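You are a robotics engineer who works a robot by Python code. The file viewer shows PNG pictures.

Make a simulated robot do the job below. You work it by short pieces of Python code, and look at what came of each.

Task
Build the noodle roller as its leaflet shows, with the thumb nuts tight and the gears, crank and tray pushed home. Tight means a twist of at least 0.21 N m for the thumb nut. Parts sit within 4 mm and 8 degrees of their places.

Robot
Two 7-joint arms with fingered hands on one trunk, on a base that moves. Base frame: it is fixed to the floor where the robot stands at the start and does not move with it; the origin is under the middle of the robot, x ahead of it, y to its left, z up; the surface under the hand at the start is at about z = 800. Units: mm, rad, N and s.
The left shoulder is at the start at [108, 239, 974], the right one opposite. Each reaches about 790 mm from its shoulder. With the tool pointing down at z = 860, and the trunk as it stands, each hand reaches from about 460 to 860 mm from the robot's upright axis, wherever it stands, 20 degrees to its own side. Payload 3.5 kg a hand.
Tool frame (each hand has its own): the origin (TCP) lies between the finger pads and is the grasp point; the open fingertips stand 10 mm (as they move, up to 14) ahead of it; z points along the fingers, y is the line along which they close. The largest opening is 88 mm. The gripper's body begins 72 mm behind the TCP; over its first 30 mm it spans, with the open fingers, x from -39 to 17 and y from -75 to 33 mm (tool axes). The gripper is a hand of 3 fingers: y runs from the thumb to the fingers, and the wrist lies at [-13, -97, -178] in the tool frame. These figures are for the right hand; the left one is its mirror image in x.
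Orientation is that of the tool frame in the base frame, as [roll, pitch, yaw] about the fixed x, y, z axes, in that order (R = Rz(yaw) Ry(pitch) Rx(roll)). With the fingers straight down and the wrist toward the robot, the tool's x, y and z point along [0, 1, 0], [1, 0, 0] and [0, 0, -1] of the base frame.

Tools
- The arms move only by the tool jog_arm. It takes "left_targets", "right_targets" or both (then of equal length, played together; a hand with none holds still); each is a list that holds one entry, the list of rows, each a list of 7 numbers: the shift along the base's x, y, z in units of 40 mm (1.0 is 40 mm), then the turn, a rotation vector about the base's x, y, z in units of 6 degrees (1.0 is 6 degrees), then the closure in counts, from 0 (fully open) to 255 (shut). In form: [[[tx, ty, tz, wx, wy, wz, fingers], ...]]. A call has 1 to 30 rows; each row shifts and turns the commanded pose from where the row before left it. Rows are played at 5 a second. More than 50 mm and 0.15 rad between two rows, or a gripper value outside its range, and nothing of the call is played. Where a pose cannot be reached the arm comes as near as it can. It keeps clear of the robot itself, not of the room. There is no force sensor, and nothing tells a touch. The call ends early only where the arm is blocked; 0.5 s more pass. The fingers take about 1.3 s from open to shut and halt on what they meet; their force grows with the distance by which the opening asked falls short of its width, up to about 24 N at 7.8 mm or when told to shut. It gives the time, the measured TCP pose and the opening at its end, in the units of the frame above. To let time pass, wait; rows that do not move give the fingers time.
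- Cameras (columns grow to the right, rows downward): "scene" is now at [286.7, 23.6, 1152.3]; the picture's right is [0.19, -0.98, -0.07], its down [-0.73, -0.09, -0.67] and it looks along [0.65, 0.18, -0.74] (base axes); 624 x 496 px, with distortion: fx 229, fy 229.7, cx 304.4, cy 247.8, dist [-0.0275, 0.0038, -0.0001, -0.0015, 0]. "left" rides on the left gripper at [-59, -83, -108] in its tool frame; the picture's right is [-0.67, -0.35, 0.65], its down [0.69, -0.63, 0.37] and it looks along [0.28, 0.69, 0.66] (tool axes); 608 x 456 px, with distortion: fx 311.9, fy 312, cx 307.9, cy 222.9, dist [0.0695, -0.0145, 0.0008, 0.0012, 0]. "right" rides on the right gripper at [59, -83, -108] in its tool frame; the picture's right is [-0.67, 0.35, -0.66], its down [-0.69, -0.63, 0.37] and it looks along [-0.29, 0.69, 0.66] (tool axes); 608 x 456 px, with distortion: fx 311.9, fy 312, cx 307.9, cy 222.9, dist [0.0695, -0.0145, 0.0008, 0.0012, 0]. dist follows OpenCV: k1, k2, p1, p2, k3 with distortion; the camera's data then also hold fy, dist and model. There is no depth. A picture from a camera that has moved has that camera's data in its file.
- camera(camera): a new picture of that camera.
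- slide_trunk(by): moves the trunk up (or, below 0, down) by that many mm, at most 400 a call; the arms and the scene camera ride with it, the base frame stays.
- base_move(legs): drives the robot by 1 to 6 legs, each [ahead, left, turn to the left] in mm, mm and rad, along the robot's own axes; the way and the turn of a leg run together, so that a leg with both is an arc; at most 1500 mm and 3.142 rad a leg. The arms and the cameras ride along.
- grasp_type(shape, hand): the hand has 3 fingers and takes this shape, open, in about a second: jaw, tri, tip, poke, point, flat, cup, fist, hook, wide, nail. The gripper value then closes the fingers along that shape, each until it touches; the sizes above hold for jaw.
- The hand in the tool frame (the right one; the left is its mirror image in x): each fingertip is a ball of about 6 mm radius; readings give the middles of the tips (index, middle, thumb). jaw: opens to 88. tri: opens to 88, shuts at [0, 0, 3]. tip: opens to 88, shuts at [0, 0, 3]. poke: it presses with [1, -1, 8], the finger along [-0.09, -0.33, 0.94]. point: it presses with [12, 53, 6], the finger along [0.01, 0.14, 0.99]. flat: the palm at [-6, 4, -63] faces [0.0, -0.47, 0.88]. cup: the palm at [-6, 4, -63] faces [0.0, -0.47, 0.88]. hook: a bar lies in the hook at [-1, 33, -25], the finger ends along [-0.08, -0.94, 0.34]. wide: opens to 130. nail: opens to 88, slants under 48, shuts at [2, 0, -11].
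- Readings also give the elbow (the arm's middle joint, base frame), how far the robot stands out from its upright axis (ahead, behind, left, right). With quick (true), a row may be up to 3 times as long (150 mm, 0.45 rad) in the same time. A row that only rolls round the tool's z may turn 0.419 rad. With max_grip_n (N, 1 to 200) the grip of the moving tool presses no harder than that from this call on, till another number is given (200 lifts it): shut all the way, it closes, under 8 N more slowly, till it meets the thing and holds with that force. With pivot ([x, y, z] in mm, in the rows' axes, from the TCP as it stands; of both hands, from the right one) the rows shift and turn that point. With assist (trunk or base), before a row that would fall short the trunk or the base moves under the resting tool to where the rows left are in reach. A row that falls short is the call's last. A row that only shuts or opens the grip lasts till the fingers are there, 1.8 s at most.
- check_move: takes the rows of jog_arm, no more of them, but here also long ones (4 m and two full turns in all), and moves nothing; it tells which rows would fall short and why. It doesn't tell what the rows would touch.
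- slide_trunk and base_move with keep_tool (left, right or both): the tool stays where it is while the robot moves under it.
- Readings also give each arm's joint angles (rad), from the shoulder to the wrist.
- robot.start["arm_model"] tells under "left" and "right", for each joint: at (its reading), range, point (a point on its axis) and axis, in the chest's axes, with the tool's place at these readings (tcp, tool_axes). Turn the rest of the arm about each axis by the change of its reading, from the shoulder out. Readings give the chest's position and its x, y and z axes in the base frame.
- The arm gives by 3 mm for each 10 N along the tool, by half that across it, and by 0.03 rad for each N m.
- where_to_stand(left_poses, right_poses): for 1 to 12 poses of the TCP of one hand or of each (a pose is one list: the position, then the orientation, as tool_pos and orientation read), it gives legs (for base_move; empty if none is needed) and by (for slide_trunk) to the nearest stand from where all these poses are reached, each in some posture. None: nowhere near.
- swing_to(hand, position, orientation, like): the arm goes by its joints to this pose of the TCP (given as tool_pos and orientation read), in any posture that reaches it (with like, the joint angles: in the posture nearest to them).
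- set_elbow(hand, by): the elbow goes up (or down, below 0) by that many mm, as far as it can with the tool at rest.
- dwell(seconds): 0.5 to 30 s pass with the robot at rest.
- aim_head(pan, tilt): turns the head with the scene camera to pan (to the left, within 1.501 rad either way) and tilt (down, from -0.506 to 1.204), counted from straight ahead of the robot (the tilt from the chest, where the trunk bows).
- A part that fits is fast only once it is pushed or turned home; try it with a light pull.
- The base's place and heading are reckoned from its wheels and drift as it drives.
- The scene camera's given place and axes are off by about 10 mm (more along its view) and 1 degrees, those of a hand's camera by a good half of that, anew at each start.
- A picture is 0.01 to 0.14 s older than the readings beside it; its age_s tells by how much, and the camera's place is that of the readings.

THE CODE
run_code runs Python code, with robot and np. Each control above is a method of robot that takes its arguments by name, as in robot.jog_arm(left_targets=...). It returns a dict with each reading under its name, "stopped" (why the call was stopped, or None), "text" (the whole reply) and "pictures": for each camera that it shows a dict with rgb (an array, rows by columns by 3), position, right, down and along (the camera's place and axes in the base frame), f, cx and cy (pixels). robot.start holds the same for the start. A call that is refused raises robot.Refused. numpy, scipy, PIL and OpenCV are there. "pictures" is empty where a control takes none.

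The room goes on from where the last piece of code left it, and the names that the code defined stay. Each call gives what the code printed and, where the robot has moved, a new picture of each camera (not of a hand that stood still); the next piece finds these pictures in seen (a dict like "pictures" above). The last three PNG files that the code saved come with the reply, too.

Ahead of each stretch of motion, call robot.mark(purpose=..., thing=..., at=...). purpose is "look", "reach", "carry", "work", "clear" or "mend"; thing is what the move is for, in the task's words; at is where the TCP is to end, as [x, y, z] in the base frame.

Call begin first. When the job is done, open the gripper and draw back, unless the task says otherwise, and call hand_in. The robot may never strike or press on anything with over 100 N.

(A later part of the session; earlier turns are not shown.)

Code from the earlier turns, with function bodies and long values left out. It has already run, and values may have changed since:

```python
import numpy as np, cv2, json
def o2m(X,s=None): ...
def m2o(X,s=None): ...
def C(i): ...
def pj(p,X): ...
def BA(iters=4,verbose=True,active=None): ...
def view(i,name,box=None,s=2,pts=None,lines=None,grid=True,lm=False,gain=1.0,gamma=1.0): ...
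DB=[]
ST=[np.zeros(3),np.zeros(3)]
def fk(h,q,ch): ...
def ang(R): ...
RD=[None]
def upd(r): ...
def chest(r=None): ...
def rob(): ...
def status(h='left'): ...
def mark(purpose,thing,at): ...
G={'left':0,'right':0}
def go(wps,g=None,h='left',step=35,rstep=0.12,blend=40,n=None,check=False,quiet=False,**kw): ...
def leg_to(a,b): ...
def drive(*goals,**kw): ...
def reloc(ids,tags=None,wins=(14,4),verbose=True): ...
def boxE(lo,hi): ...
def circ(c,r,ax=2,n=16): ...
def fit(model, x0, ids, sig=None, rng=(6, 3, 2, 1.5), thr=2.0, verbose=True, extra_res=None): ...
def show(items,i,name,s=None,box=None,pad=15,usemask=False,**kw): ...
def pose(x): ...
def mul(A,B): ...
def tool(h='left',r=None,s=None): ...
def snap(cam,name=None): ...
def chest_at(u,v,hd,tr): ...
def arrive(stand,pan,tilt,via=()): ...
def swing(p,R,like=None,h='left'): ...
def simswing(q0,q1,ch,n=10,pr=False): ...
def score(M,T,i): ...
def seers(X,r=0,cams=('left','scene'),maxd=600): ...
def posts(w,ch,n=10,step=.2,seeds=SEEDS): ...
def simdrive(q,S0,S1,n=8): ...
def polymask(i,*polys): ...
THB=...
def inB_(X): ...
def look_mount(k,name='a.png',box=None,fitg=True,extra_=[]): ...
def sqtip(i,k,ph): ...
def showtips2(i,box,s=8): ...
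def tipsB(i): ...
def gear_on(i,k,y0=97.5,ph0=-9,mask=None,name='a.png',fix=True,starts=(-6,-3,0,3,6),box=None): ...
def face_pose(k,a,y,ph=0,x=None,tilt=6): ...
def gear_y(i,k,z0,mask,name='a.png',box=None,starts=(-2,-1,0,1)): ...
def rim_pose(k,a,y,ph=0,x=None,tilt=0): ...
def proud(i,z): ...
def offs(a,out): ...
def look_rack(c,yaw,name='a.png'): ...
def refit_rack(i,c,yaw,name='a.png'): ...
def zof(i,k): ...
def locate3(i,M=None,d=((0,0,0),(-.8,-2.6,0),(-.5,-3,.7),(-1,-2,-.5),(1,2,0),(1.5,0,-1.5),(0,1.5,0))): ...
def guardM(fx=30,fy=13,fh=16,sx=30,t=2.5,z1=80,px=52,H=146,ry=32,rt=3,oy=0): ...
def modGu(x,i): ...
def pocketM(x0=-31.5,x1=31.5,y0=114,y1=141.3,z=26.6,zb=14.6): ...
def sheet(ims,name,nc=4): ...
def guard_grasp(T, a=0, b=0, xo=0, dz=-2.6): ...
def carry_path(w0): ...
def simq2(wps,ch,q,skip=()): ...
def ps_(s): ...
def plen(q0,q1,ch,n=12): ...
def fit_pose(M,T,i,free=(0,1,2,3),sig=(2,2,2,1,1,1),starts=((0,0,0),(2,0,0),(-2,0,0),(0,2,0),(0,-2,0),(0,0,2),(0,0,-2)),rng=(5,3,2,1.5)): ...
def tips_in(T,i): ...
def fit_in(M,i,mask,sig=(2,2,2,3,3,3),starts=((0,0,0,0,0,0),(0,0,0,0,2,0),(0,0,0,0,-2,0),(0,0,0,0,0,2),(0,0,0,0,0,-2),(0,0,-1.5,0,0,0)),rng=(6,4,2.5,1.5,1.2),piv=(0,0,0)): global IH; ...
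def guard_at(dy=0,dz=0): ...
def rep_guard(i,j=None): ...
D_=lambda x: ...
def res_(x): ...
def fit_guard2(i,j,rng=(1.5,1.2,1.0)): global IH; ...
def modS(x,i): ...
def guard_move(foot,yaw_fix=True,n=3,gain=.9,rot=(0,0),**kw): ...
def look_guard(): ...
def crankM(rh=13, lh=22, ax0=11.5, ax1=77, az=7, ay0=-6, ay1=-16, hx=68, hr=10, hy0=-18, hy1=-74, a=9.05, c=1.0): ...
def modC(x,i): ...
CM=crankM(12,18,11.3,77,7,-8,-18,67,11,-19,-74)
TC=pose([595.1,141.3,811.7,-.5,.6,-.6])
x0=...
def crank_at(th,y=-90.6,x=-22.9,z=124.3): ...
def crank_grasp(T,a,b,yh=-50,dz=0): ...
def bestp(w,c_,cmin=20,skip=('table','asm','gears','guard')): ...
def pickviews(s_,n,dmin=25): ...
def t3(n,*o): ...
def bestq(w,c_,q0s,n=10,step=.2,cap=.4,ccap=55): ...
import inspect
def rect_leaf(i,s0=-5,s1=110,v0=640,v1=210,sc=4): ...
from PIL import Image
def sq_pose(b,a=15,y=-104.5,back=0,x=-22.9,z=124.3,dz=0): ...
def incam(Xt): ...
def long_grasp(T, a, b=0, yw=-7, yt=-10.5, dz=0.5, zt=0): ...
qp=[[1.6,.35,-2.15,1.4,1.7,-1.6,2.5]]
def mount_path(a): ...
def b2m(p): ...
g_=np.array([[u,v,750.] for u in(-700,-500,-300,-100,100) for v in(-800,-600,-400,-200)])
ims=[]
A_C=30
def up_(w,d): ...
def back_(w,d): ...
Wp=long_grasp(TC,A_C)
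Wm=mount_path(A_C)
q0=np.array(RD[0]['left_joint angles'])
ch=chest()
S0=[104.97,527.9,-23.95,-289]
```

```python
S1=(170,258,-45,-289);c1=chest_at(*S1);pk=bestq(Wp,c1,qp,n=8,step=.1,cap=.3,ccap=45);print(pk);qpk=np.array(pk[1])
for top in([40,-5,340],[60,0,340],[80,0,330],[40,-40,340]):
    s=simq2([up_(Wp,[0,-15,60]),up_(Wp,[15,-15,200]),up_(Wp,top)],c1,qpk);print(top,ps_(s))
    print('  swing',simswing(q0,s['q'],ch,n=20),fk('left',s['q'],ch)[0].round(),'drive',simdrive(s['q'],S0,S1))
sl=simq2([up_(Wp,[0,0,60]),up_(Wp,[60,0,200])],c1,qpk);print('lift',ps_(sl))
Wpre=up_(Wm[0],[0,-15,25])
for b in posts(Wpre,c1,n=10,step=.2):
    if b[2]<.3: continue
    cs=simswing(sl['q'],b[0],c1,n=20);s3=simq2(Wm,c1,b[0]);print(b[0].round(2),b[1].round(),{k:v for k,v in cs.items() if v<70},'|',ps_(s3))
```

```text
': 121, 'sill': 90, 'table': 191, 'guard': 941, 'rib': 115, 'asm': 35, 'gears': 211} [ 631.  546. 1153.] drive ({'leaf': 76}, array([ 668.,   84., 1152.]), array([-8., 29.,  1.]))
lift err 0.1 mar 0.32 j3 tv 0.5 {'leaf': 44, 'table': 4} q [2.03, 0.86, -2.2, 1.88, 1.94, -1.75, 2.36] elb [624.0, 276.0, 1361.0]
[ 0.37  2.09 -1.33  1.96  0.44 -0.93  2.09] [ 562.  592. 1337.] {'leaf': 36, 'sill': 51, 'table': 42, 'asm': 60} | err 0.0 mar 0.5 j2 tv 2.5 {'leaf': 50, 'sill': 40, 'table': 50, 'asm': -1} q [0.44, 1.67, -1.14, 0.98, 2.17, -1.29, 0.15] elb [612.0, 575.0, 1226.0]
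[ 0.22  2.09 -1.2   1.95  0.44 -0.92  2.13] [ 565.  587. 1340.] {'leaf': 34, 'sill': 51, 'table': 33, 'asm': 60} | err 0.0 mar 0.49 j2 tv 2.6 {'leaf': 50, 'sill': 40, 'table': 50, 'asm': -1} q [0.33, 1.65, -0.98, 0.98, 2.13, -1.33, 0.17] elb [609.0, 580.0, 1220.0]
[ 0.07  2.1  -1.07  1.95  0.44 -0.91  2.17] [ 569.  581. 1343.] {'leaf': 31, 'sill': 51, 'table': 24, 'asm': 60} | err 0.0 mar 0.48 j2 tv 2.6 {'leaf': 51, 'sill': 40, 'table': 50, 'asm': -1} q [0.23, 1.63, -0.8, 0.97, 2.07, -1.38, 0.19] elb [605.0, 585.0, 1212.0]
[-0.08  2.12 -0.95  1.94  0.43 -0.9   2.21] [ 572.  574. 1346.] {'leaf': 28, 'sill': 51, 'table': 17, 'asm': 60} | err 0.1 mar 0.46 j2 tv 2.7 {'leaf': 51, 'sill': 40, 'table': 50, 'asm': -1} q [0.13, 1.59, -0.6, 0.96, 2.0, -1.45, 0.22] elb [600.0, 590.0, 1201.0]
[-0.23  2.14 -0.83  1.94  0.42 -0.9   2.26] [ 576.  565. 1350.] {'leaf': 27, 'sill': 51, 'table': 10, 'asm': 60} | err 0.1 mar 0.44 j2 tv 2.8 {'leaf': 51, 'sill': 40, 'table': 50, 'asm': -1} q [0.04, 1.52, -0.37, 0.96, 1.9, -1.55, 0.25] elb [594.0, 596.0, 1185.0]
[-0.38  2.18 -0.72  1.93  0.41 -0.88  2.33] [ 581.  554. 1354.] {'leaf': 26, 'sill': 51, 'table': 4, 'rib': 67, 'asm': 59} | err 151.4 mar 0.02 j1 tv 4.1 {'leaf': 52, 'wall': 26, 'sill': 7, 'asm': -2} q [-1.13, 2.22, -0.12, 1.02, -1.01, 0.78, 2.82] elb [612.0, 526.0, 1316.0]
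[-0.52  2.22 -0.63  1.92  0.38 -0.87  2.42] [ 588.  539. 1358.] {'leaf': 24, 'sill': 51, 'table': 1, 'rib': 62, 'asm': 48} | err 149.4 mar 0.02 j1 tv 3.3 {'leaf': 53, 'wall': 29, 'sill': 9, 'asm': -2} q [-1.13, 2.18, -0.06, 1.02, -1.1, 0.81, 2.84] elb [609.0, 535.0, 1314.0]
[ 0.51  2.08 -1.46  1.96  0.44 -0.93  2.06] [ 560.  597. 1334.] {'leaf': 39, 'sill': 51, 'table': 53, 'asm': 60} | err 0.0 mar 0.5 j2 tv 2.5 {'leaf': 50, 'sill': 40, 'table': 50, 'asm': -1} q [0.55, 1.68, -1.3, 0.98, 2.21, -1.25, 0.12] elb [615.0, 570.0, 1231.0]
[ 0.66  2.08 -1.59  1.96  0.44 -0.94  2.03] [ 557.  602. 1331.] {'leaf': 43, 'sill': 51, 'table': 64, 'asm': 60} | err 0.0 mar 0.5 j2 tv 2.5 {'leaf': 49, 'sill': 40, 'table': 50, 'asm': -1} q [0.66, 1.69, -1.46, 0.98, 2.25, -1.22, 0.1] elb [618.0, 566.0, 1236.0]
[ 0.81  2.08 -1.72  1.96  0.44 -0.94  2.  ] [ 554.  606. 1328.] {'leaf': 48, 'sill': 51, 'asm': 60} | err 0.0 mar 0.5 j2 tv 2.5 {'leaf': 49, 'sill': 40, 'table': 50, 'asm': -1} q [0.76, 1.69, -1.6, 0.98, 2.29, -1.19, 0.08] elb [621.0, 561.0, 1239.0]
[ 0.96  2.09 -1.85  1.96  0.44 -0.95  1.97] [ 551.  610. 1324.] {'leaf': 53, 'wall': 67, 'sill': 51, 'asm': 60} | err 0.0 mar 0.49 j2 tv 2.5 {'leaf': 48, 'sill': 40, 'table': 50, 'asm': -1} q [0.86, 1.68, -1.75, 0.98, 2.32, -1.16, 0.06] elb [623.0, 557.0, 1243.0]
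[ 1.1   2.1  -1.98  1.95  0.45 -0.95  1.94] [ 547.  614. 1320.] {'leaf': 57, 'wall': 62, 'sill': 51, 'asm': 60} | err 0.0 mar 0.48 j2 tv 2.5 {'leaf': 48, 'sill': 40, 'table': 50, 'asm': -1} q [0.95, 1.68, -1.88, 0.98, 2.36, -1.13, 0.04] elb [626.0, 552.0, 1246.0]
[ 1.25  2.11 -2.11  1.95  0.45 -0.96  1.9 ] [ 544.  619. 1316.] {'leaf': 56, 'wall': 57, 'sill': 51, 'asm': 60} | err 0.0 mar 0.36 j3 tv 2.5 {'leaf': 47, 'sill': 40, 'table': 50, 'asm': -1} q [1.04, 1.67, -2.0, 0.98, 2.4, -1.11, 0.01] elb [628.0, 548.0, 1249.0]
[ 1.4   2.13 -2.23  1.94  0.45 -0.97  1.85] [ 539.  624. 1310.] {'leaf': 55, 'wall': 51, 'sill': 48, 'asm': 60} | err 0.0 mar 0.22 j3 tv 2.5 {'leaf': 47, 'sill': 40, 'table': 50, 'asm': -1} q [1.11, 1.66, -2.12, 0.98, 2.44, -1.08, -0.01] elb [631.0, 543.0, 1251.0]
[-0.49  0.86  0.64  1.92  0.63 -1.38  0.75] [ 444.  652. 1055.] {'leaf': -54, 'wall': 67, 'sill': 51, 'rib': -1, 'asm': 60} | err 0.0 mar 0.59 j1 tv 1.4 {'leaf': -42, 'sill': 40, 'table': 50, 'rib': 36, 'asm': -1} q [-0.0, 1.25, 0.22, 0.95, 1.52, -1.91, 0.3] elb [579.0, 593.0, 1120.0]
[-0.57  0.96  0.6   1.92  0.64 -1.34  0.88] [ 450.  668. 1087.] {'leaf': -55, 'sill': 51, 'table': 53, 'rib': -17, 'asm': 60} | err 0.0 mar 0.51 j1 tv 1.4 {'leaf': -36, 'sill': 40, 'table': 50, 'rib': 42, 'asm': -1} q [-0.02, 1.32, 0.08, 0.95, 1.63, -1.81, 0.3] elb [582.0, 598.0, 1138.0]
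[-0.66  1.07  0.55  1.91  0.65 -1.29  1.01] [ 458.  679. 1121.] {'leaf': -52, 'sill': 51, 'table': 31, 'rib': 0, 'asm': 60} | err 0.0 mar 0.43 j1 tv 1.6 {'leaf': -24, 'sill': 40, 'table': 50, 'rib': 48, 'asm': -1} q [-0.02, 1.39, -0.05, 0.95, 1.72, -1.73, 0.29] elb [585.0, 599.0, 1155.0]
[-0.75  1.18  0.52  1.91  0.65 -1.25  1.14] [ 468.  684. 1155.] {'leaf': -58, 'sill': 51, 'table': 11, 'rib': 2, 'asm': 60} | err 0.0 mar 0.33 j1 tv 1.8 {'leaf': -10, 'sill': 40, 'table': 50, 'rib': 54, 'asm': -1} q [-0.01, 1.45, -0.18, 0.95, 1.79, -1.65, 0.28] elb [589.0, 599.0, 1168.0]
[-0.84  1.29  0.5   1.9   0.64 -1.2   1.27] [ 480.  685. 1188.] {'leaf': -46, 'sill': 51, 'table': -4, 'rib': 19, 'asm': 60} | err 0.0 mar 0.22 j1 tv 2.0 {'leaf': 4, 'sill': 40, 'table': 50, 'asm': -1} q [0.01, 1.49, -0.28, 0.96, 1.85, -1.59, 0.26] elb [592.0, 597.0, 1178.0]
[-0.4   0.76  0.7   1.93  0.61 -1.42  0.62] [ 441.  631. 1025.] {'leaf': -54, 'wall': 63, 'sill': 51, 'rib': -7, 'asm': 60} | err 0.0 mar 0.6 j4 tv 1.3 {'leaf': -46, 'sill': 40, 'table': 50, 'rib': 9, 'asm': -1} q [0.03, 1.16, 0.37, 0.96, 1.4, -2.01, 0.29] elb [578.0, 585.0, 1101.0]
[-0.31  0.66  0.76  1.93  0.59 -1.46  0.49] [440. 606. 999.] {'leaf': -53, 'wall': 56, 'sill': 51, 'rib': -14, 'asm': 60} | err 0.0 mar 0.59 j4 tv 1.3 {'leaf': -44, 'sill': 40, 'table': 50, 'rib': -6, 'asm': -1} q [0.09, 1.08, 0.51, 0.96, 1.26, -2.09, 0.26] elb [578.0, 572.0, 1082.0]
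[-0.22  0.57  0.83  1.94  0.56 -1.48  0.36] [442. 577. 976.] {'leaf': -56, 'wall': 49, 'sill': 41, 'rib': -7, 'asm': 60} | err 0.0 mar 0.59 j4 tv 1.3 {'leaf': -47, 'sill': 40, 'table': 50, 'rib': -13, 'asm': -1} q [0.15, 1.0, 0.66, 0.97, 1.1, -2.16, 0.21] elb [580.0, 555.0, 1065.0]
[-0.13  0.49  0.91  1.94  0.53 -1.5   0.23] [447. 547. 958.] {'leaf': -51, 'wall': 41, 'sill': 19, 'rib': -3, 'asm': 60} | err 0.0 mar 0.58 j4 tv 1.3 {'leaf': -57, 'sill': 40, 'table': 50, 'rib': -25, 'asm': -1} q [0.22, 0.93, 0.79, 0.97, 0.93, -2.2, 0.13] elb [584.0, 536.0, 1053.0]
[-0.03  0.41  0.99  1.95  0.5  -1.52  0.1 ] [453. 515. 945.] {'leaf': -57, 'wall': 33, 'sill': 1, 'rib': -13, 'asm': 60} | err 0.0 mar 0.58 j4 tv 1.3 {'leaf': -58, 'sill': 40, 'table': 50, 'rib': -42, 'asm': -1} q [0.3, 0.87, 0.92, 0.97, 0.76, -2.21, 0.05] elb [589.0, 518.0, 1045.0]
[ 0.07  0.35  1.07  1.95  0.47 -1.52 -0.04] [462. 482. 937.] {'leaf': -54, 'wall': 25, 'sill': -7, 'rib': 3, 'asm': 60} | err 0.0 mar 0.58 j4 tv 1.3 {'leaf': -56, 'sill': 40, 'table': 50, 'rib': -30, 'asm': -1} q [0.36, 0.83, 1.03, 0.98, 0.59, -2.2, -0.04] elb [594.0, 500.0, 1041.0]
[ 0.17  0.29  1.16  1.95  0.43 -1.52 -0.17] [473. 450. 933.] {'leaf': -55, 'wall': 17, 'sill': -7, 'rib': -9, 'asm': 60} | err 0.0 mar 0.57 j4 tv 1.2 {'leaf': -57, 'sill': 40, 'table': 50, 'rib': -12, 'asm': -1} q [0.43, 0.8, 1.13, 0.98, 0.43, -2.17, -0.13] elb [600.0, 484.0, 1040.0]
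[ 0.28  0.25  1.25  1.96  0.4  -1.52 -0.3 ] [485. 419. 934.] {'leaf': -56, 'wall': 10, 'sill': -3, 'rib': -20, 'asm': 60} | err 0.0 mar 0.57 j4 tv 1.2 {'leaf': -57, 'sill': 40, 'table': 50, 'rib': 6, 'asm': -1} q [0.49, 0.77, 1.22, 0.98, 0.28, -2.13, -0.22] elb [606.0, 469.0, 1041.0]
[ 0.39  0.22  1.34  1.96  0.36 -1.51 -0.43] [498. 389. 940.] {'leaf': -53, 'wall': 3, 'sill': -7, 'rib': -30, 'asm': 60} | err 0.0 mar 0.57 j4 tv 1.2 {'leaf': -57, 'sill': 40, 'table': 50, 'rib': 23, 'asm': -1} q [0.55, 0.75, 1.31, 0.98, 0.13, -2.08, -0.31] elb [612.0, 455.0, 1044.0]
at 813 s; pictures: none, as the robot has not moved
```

```python
for top in([40,-5,340],[70,0,340],[40,-30,340],[20,-20,350]):
    s=simq2([up_(Wp,[0,-15,60]),up_(Wp,[15,-15,200]),up_(Wp,top)],c1,qpk);print(top,ps_(s))
    print('  swing',simswing(q0,s['q'],ch,n=20),fk('left',s['q'],ch)[0].round(),'drive',simdrive(s['q'],S0,S1))
s=simq2([up_(Wp,[0,-15,60]),up_(Wp,[15,-15,200]),up_(Wp,[40,-20,345])],c1,qpk);qtop=s['q'];simswing(q0,qtop,ch,n=8,pr=True)
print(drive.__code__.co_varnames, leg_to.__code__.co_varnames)
```

```text
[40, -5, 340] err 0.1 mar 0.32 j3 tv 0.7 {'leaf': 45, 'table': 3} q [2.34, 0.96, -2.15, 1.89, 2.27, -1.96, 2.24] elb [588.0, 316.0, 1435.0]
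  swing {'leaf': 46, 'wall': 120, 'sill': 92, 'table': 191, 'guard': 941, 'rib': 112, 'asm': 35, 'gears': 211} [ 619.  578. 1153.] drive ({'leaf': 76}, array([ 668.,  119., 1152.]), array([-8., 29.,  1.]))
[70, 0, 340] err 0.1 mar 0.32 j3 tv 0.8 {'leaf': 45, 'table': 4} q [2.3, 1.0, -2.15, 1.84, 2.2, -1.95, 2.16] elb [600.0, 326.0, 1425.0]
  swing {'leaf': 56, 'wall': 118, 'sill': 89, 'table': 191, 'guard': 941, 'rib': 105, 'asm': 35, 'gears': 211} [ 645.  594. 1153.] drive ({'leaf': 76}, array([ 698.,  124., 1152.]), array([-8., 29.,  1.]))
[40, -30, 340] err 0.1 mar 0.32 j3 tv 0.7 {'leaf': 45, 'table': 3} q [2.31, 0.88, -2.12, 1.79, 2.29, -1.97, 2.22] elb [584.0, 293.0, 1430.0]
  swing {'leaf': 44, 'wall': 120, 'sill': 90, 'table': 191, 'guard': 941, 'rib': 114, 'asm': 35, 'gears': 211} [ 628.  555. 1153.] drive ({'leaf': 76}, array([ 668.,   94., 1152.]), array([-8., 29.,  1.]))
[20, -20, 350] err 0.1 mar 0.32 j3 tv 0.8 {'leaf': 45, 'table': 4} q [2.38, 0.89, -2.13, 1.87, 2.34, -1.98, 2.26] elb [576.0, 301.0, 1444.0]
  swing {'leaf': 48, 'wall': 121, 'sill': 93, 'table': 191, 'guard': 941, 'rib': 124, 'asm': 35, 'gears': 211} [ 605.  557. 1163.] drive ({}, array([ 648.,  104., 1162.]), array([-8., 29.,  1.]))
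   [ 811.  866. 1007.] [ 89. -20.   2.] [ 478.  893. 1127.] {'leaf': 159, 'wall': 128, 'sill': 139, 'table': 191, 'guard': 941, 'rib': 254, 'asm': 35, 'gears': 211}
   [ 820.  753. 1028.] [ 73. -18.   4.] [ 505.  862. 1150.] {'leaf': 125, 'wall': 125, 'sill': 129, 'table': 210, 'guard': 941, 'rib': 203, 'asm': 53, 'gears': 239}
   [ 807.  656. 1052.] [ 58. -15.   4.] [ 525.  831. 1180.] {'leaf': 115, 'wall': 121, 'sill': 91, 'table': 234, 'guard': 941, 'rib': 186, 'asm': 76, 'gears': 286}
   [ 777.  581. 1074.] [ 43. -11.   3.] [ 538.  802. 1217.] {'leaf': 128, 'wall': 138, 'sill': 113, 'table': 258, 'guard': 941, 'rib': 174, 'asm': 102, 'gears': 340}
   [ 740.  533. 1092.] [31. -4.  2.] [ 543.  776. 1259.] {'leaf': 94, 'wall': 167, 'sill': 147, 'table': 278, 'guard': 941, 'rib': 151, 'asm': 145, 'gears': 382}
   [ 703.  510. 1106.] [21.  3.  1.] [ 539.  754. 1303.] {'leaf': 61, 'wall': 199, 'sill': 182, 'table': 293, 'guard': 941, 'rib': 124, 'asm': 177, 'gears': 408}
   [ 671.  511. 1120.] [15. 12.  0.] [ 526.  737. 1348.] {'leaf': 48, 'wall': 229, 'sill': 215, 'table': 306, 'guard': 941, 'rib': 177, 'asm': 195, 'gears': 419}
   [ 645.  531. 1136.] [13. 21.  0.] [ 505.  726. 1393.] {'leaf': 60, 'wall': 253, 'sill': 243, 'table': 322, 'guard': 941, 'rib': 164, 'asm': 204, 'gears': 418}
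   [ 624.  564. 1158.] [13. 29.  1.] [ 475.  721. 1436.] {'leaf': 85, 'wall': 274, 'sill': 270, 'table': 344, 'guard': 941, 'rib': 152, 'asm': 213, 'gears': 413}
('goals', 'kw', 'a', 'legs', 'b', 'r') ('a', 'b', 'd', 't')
at 813 s; pictures: none, as the robot has not moved
```

```python
mark('reach','crank',Wp[0])
t_,R_,_,_=fk('left',qtop,ch)
r=swing(t_,R_,like=qtop)
print(np.round(np.array(RD[0]['left_joint angles'])-qtop,2), simdrive(np.array(RD[0]['left_joint angles']),S0,S1))
```

```text
left tcp [ 623.72  563.75 1158.8 ] ang [13.42 29.39  0.32] w 36.5 q [2.363, 0.913, -2.152, 1.847, 2.297, -1.96, 2.222] elb [ 473.  719. 1442.] rob [104.97 527.9  -23.95] tr [-289.0, 165.0] t 816.6  
[ 0.03 -0.   -0.02  0.02  0.01  0.01  0.  ] ({}, array([ 665.,  107., 1160.]), array([-8., 29.,  0.]))
at 817 s; pictures: scene, left
```

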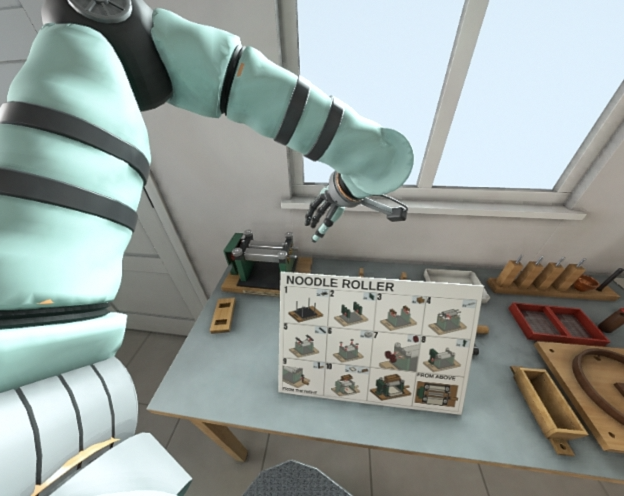

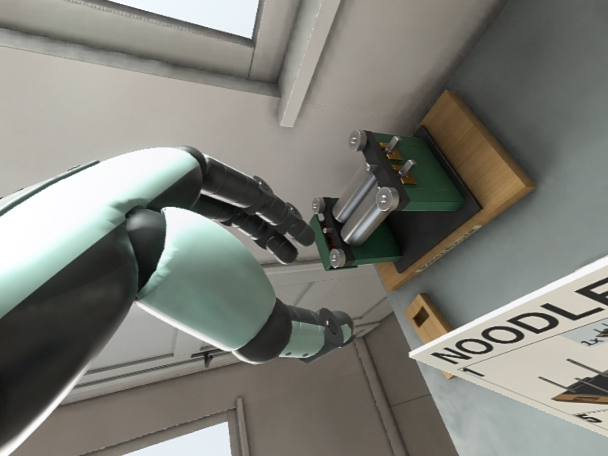

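```python
j=arrive((170,258,-45),None,None);status()
print(simdrive(np.array(RD[0]['left_joint angles']),list(rob())+[-289],list(rob())+[-289]))
```

```text
robot [169.99 256.54 -44.75] None
at [171.24 251.74 -44.62] n 473
left tcp [ 671.28  102.71 1158.7 ] ang [-7.43 29.51  0.32] w 36.5 q [2.365, 0.915, -2.152, 1.848, 2.297, -1.96, 2.224] elb [ 588.  306. 1443.] rob [171.24 251.74 -44.62] tr [-289.0, 166.0] t 819.2  
({}, array([ 667.,  104., 1161.]), array([-7., 29.,  0.]))
at 819 s; pictures: scene, right, left
```

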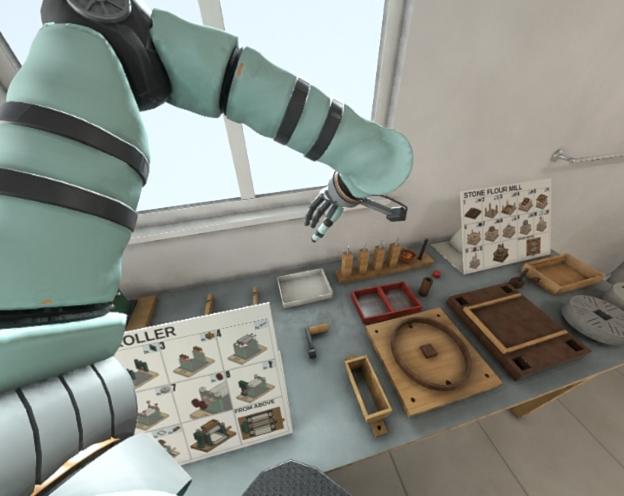

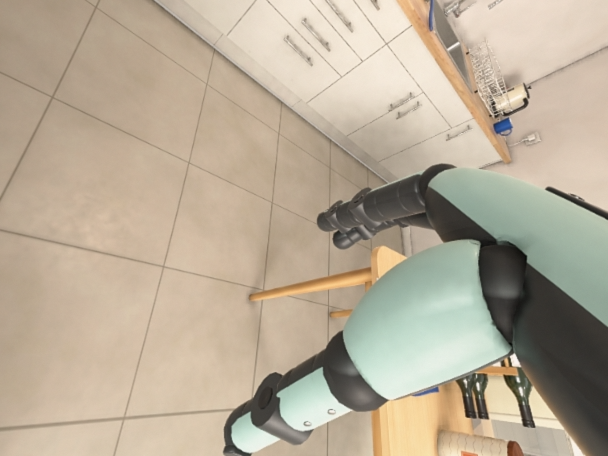

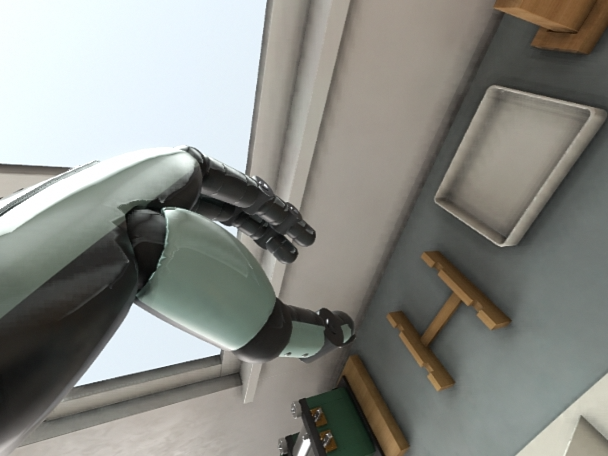

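```python
js=snap('scene');jl=snap('left');reloc([js],wins=(8,4),verbose=False)
ch=chest();q0=np.array(RD[0]['left_joint angles'])
for a in(24,27,30):
    w=long_grasp(TC,a);cam=w[0]+w[1]@[-59,-83,-108]
    s=simq2([up_(w,[15,-25,200]),back_(w,70),w],ch,q0,skip=('table',));print(a,cam.round(),ps_(s))
t_,R_=tool();camb=[t_+R_@np.array(p) for p in([-59,-83,-108],[-35,-75,-135])]
U=pj(C(js),np.array(camb));print(U,np.linalg.norm(camb[0]-C(js)['position']))
view(js,'a.png',box=(320,150,430,250),s=8,pts=camb)
hp=[[474.5+a*61,34+b*29,849] for a in(-1,1) for b in(-1,1)]
view(js,'b.png',box=(260,260,440,450),s=6,pts=hp+[[593,213,1066],[438,213,802],[632,213,802]])
```

```text
24 [533.  39. 889.] err 0.1 mar 0.25 j7 tv 0.8 {'leaf': 36} q [1.63, 0.54, -2.26, 1.76, 1.57, -1.55, 2.75] elb [621.0, 204.0, 1222.0]
27 [533.  35. 883.] err 0.1 mar 0.29 j7 tv 0.8 {'leaf': 42} q [1.63, 0.5, -2.27, 1.72, 1.63, -1.57, 2.71] elb [615.0, 196.0, 1220.0]
30 [532.  32. 878.] err 0.1 mar 0.29 j3 tv 0.7 {'leaf': 47} q [1.63, 0.47, -2.28, 1.68, 1.69, -1.6, 2.67] elb [609.0, 189.0, 1217.0]
[[383.5  217.58]
 [380.72 195.49]] 392.2016126039131
at 819 s; pictures: a.png, b.png
```

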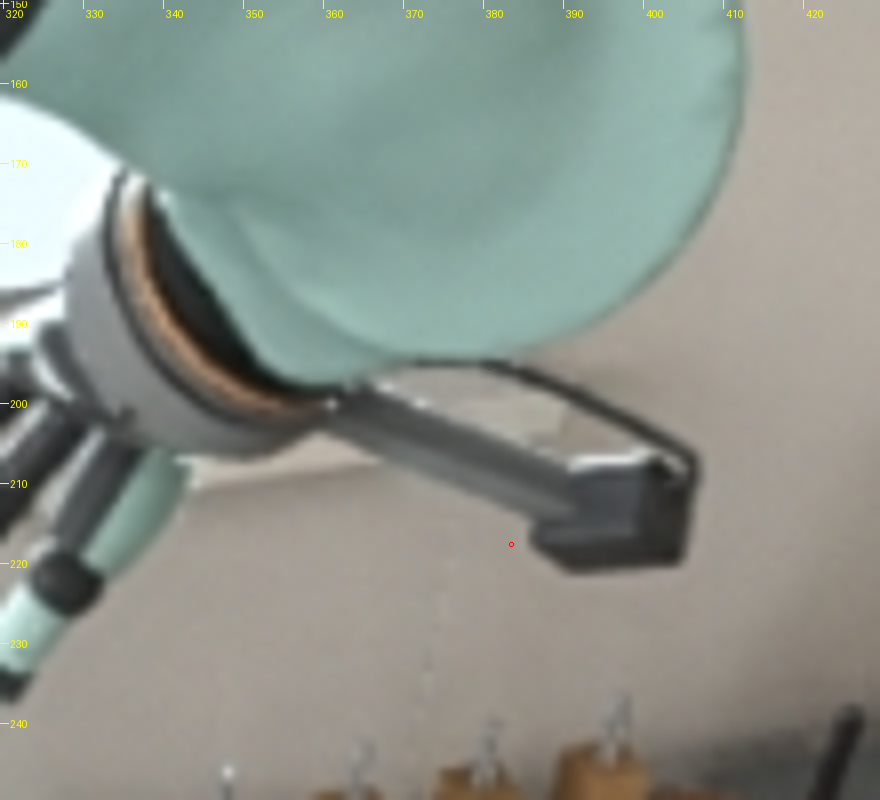

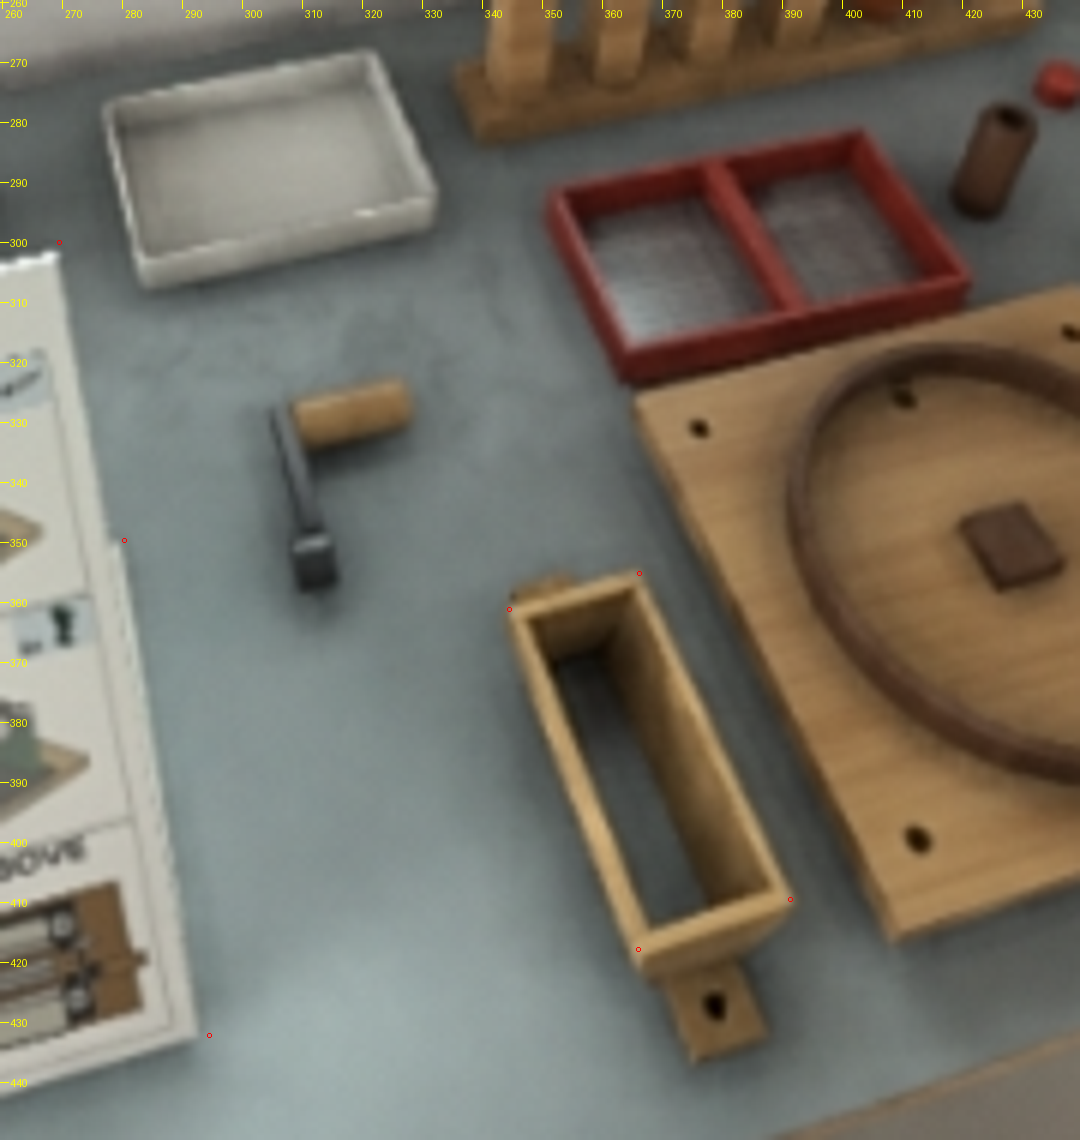

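```python
A_C=27;Wp=long_grasp(TC,A_C)
r=upd(robot.grasp_type(shape='wide',hand='left'));G['left']=0;print(r['left_width'],r['left_fingertips'])
go([up_(Wp,[15,-25,200]),back_(Wp,62)],g=36)
print(RD[0]['left_width'],RD[0]['left_fingertips'])
i=snap('left');show([(CM,TC)],i,'a.png',s=5,pad=40)
```

```text
126.9 [[-5.4, 68.4, -12.0], [9.5, 67.5, -8.7], [0.6, -68.1, -11.3]]
left tcp [625.72  96.45 868.1 ] ang [-7.66 26.41  0.78] w 111.7 q [1.775, 0.525, -2.229, 1.768, 1.777, -1.616, 2.66] elb [ 609.  192. 1266.] rob [171.27 252.06 -44.63] tr [-289.0, 166.0] t 823.2  
111.7 [[-5.0, 61.1, -4.7], [11.0, 62.5, -3.4], [-1.7, -61.9, -6.5]]
at 823 s; pictures: scene, left, a.png
```

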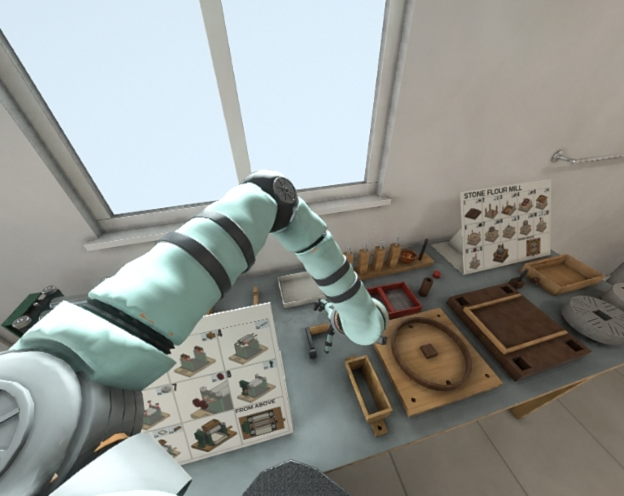

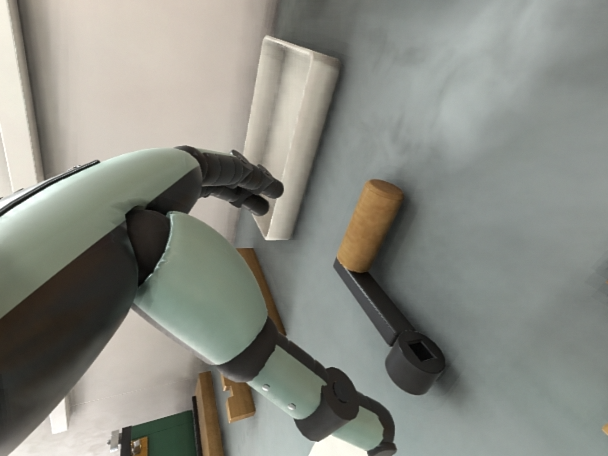

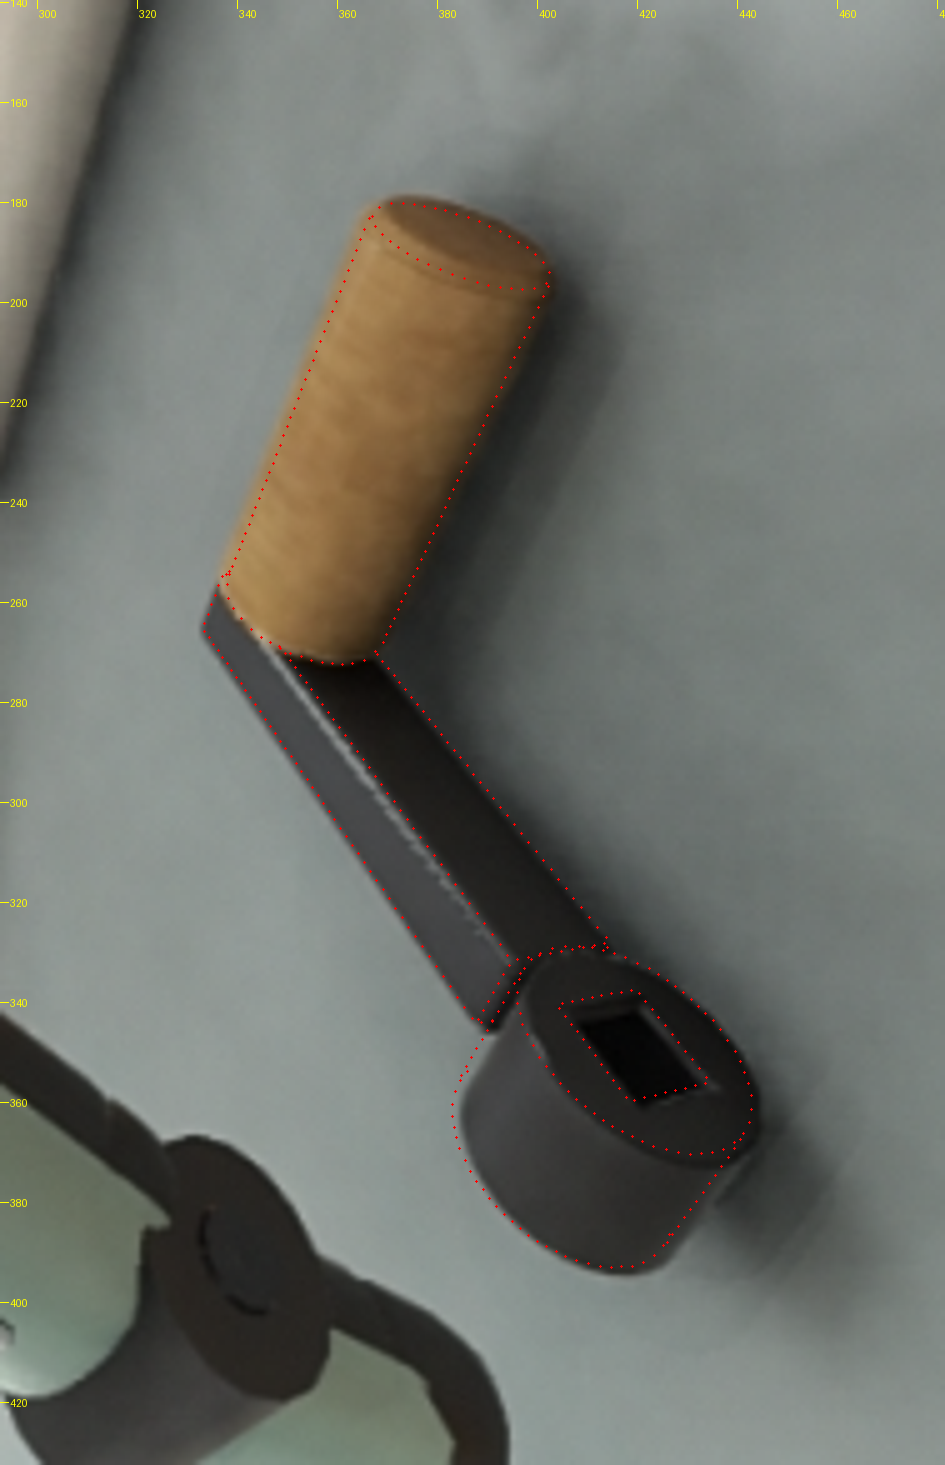

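```python
iC0=i;DB[i]['mask']=np.zeros((456,608),np.uint8)
def cm_(x): return crankM(12+x[0],18+x[1],11.3,77+x[2],7,-8+x[3],-18+x[4],67+x[5],11,-19+x[4],-74+x[6])
def f_(x,k): return cm_(x[6:]),mul(TC,pose(x[:6]))
x=fit(f_,np.zeros(13),[i],rng=(4,3,2,1.5),verbose=False,extra_res=lambda x:np.r_[x[:3]/[3,3,1.5],x[3:6]/[.5,.5,2],x[6:]/.7]);print(x.round(2),score(*f_(x,0),i),score(CM,TC,i))
show([f_(x,0)],i,'a.png',s=5,pad=25)
```

```text
[-1.69 -1.66  1.3   0.33 -0.62  0.4  -0.16 -0.16 -0.04  0.27  0.47  1.22 -0.37] 5.650353908538818 4.59025764465332
at 823 s; pictures: a.png
```

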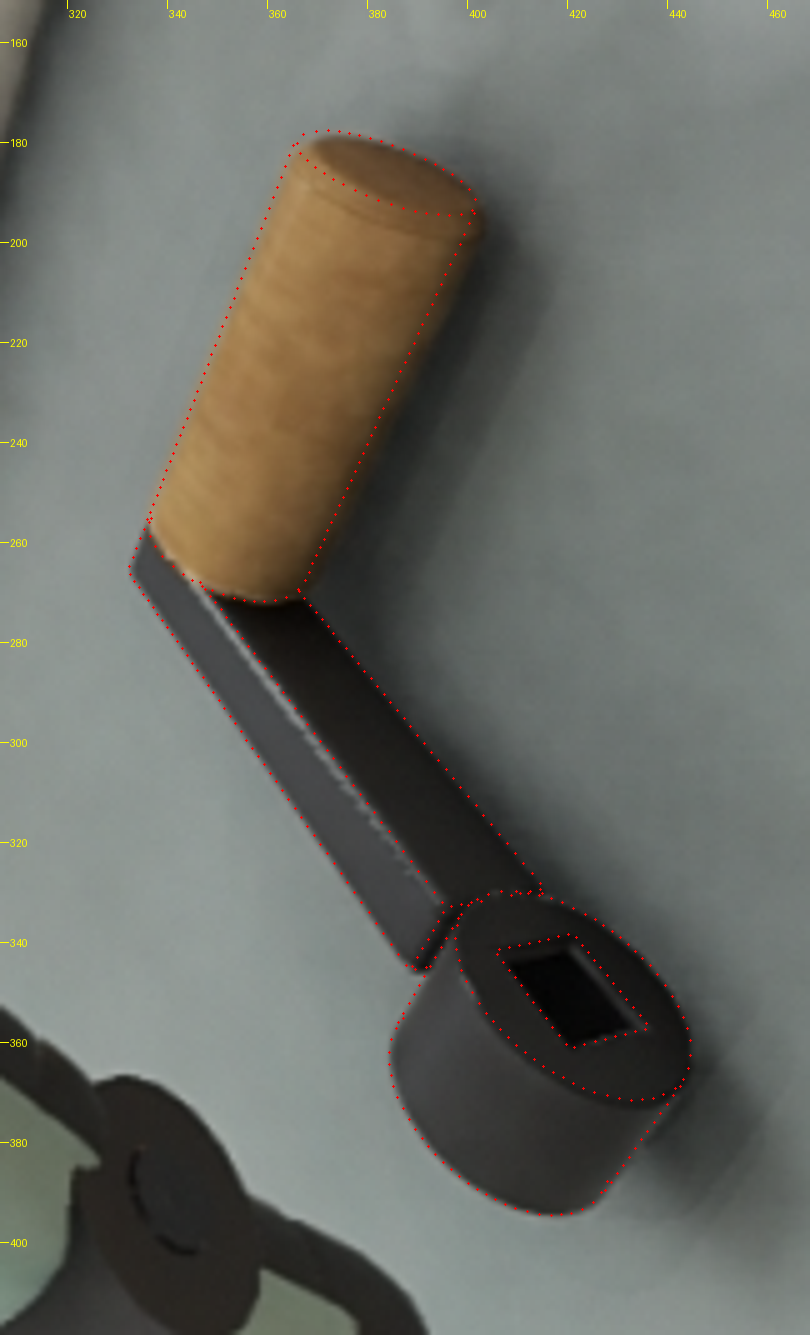

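```python
TC1=mul(TC,pose([-.6,-.8,.4,0,0,.2]));Wp=long_grasp(TC1,A_C,dz=0.3,zt=1)
go([back_(Wp,12),Wp],g=52,step=20)
print(Wp[0].round(1),RD[0]['left_width'],RD[0]['left_fingertips'])
i=snap('left');iC1=i;show([(CM,TC1)],i,'a.png',s=4,pad=40);tips_in(TC1,i)
```

```text
left tcp [625.82 123.5  811.6 ] ang [-8.17 26.47  0.66] w 102.1 q [1.642, 0.487, -2.281, 1.723, 1.646, -1.567, 2.719] elb [ 612.  194. 1222.] rob [171.27 252.06 -44.63] tr [-289.0, 166.0] t 824.5  
[626.9 123.1 813.1] 102.1 [[-4.8, 57.0, -1.9], [9.0, 56.4, -0.9], [0.4, -58.3, -2.2]]
tips in part [[87.8, -30.3, -0.3], [88.8, -17.6, 5.1], [-26.0, -11.1, 2.2]] tcp [ 31.9 -17.9   0.1]
at 825 s; pictures: scene, left, a.png
```

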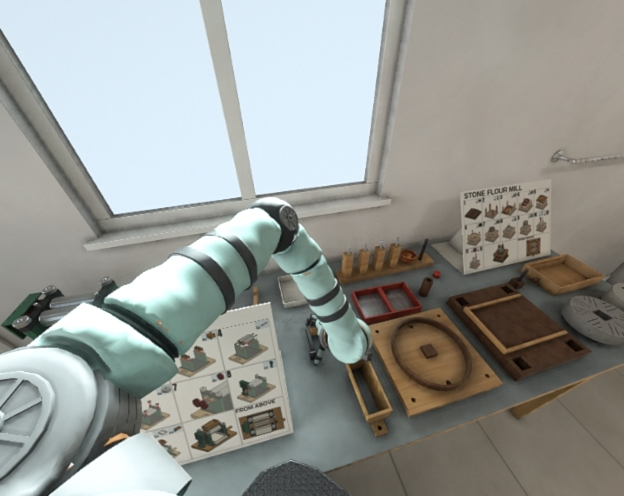

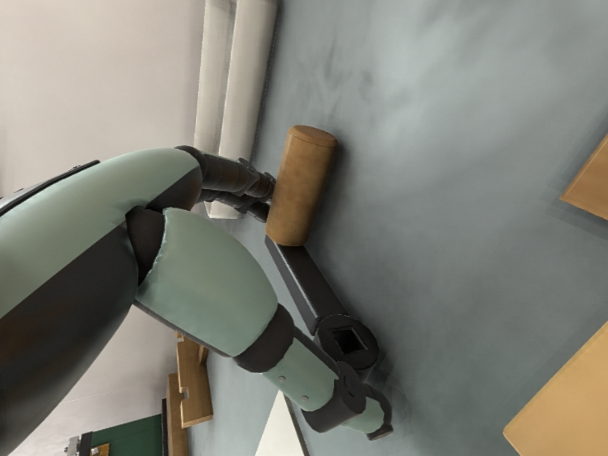

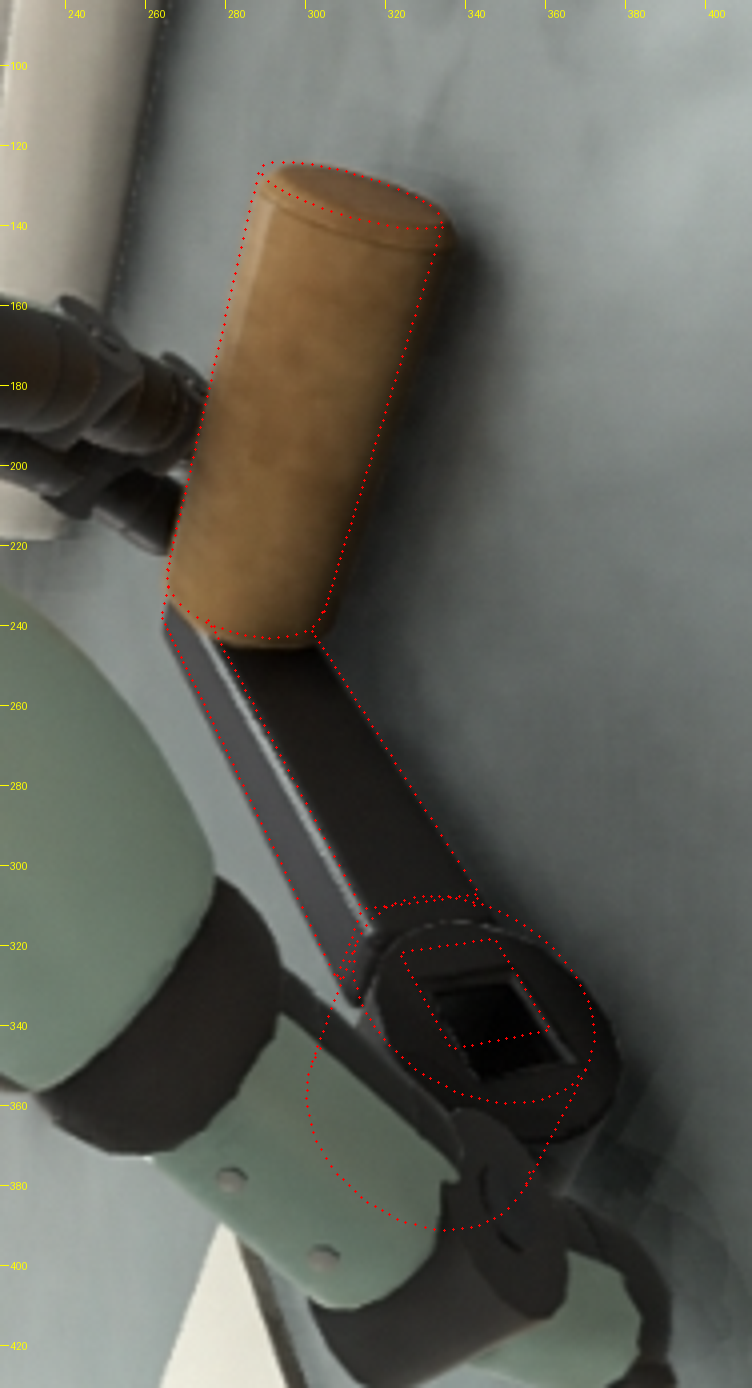

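```python
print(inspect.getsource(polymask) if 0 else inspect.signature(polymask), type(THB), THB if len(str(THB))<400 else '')
m=np.zeros((456,608),np.uint8)
cv2.fillPoly(m,[np.array([(0,140),(240,150),(279,178),(272,200),(267,228),(240,235),(282,300),(297,324),(335,356),(352,360),(367,380),(395,395),(400,455),(0,455)],np.int32)],255);DB[iC1]['mask']=m
def crankM2(rh=12,lh=18,ax0=11.3,ax1=77,az=7,ay0=-8,ay1=-18,hx=67,hr=11,hy0=-19,hy1=-74,a=9.05,c=1.):
    M=crankM(rh,lh,ax0,ax1,az,ay0,ay1,hx,hr,hy0,hy1,a,c)
    E=list(boxE([ax0,ay1,-az],[ax1,ay0,az]))+list(circ([0,0,0],rh,1,20))+list(circ([0,-lh,0],rh,1,20))+list(circ([hx,hy1,0],hr-1.5,1,16))+list(circ([hx,hy0,0],hr,1,16))
    for y,h in((0,a/2+c),(-lh,a/2+c),(-lh+c,a/2)):
        cs=[(h,h),(-h,h),(-h,-h),(h,-h)]
        for n in range(4): E.append(np.array([[cs[n][0],y,cs[n][1]],[cs[(n+1)%4][0],y,cs[(n+1)%4][1]]]))
    M['E']=E;M['cyl'][1]=([hx,hy1+1.5,0],[hx,hy0-.05,0],hr);return M
def cm_(x): return crankM2(12+x[0],18+x[1],11.3,77+x[2],7+x[7],-8+x[3],-18+x[4],67+x[5],11+x[8],-19+x[4],-74+x[6])
def f_(x,k): return cm_(x[6:15]),mul(TC1,pose(x[:6]+(np.r_[x[15:18],0,0,0] if k==iC1 else 0)))
res=[]
for st in([-3,-3,3],[-2,-1,1],[-4,-4,4]):
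    x0=np.zeros(18);x0[:3]=st;x0[11]=1.5
    x=fit(f_,x0,[iC0,iC1],rng=(6,4,3,2,1.5),verbose=False,extra_res=lambda x:np.r_[x[:3]/[5,5,5],x[3:6]/[.5,.5,2],x[6:15]/.7,x[15:18]/.7]);print(x.round(2),[round(score(*f_(x,k),k),2) for k in(iC0,iC1)]);res.append((sum(score(*f_(x,k),k) for k in(iC0,iC1)),x))
x=max(res,key=lambda a:a[0])[1]
show([f_(x,iC0)],iC0,'a.png',s=4,pad=25);show([f_(x,iC1)],iC1,'b.png',s=4,pad=25)
```

```text
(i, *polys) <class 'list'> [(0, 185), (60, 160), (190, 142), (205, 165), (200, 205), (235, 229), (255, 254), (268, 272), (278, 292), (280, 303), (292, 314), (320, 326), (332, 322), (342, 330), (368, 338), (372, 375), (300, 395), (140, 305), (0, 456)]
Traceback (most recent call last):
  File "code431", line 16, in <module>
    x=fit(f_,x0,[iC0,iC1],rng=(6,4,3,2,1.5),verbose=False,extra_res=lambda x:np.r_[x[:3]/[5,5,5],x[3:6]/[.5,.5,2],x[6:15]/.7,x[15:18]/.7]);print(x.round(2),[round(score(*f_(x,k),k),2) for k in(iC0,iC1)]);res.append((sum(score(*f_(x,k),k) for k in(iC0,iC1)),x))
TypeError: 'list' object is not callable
at 825 s; pictures: none, as the robot has not moved
```

```python
import types,traceback
def allnames(c):
    s=set(c.co_names)
    for k in c.co_consts:
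        if isinstance(k,types.CodeType): s|=allnames(k)
    return s
for nm in('st','m','res','x','x0','s','a','w','b','S0','S1','ch','j','c1','top','cam','hp','U','g_','ref','acc','ks','n_','bk'):
    us=[k for k,v in list(globals().items()) if isinstance(v,types.FunctionType) and nm in allnames(v.__code__)]
    if us: print(nm,us)
try: fit(f_,x0,[iC0,iC1],rng=(6,),verbose=False)
except Exception: traceback.print_exc()
print([ (k,type(globals()[k])) for k in ('fit','score','sum','round','max','print') if k in globals()])
```

```text
st ['o2m', 'm2o', 'BA']
x ['ang', 'fit', 'vphase']
b ['rp']
ch ['yawscan']
ks ['modS']
Traceback (most recent call last):
  File "code432", line 10, in <module>
    try: fit(f_,x0,[iC0,iC1],rng=(6,),verbose=False)
         ~~~^^^^^^^^^^^^^^^^^^^^^^^^^^^^^^^^^^^^^^^^
  File "<string>", line 59, in fit
  File "<string>", line 25, in C
  File "<string>", line 20, in o2m
TypeError: 'list' object is not callable
[('fit', <class 'function'>), ('score', <class 'function'>)]
at 825 s; pictures: none, as the robot has not moved
```

```python
import dis
dis.dis(o2m);dis.dis(m2o);print(ST[-3:] if isinstance(ST,list) else ST)
import io,contextlib
buf=io.StringIO()
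with contextlib.redirect_stdout(buf): dis.dis(BA)
L=buf.getvalue().split('\n')
for n,l in enumerate(L):
    if '(st' in l and ('(st)' in l or '(st +' in l): print('\n'.join(L[n-6:n+14]));print('---')
```

```text
18           RESUME                   0

 19           LOAD_FAST                1 (s)
              POP_JUMP_IF_NOT_NONE    18 (to L1)
              LOAD_GLOBAL              1 (len + NULL)
              LOAD_GLOBAL              2 (ST)
              CALL                     1
              LOAD_CONST               1 (1)
              BINARY_OP               10 (-)
              JUMP_FORWARD             1 (to L2)
      L1:     LOAD_FAST                1 (s)
      L2:     STORE_FAST               1 (s)

 20           LOAD_GLOBAL              4 (np)
              LOAD_ATTR                7 (array + NULL|self)
              LOAD_FAST                0 (X)
              LOAD_GLOBAL              8 (float)
              CALL                     2
              LOAD_GLOBAL             10 (SC)
              LOAD_FAST                1 (s)
              BINARY_SUBSCR
              BINARY_OP               10 (-)
              LOAD_GLOBAL             13 (sR + NULL)
              LOAD_FAST                1 (s)
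              CALL                     1
              LOAD_ATTR               14 (T)
              BINARY_OP                4 (@)
              LOAD_GLOBAL             17 (st + NULL)
              LOAD_FAST                1 (s)
              CALL                     1
              BINARY_OP                0 (+)
              LOAD_GLOBAL             10 (SC)
              LOAD_FAST                1 (s)
              BINARY_SUBSCR
              LOAD_GLOBAL             18 (RT)
              LOAD_ATTR               14 (T)
              BINARY_OP                4 (@)
              BINARY_OP                0 (+)
              RETURN_VALUE
 21           RESUME                   0

 22           LOAD_FAST                1 (s)
              POP_JUMP_IF_NOT_NONE    18 (to L1)
              LOAD_GLOBAL              1 (len + NULL)
              LOAD_GLOBAL              2 (ST)
              CALL                     1
              LOAD_CONST               1 (1)
              BINARY_OP               10 (-)
              JUMP_FORWARD             1 (to L2)
      L1:     LOAD_FAST                1 (s)
      L2:     STORE_FAST               1 (s)

 23           LOAD_GLOBAL              4 (np)
              LOAD_ATTR                7 (array + NULL|self)
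              LOAD_FAST                0 (X)
              LOAD_GLOBAL              8 (float)
              CALL                     2
              LOAD_GLOBAL             11 (st + NULL)
              LOAD_FAST                1 (s)
              CALL                     1
              BINARY_OP               10 (-)
              LOAD_GLOBAL             12 (SC)
              LOAD_FAST                1 (s)
              BINARY_SUBSCR
              LOAD_GLOBAL             14 (RT)
              LOAD_ATTR               16 (T)
              BINARY_OP                4 (@)
              BINARY_OP               10 (-)
              LOAD_GLOBAL             19 (sR + NULL)
              LOAD_FAST                1 (s)
              CALL                     1
              BINARY_OP                4 (@)
              LOAD_GLOBAL             12 (SC)
              LOAD_FAST                1 (s)
              BINARY_SUBSCR
              BINARY_OP                0 (+)
              RETURN_VALUE
[array([ 2.48, -2.84,  0.  ]), array([ 1.38, -3.14, -0.  ]), array([ 2.73, -7.96,  0.  ])]

  53            LOAD_FAST               21 (d)
                LOAD_CONST              18 ('stand')
                BINARY_SUBSCR
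                STORE_FAST              33 (s)
                LOAD_FAST               24 (Xi)
                LOAD_GLOBAL             51 (st + NULL)
                LOAD_FAST               33 (s)
                CALL                     1
                LOAD_GLOBAL             52 (SC)
                LOAD_FAST               33 (s)
                BINARY_SUBSCR
                LOAD_GLOBAL             54 (RT)
                LOAD_ATTR               30 (T)
                BINARY_OP                4 (@)
                BINARY_OP                0 (+)
                BINARY_OP               10 (-)
                STORE_FAST              34 (q)
                LOAD_GLOBAL              6 (np)
                LOAD_ATTR               56 (c_)
---
at 825 s; pictures: none, as the robot has not moved
```

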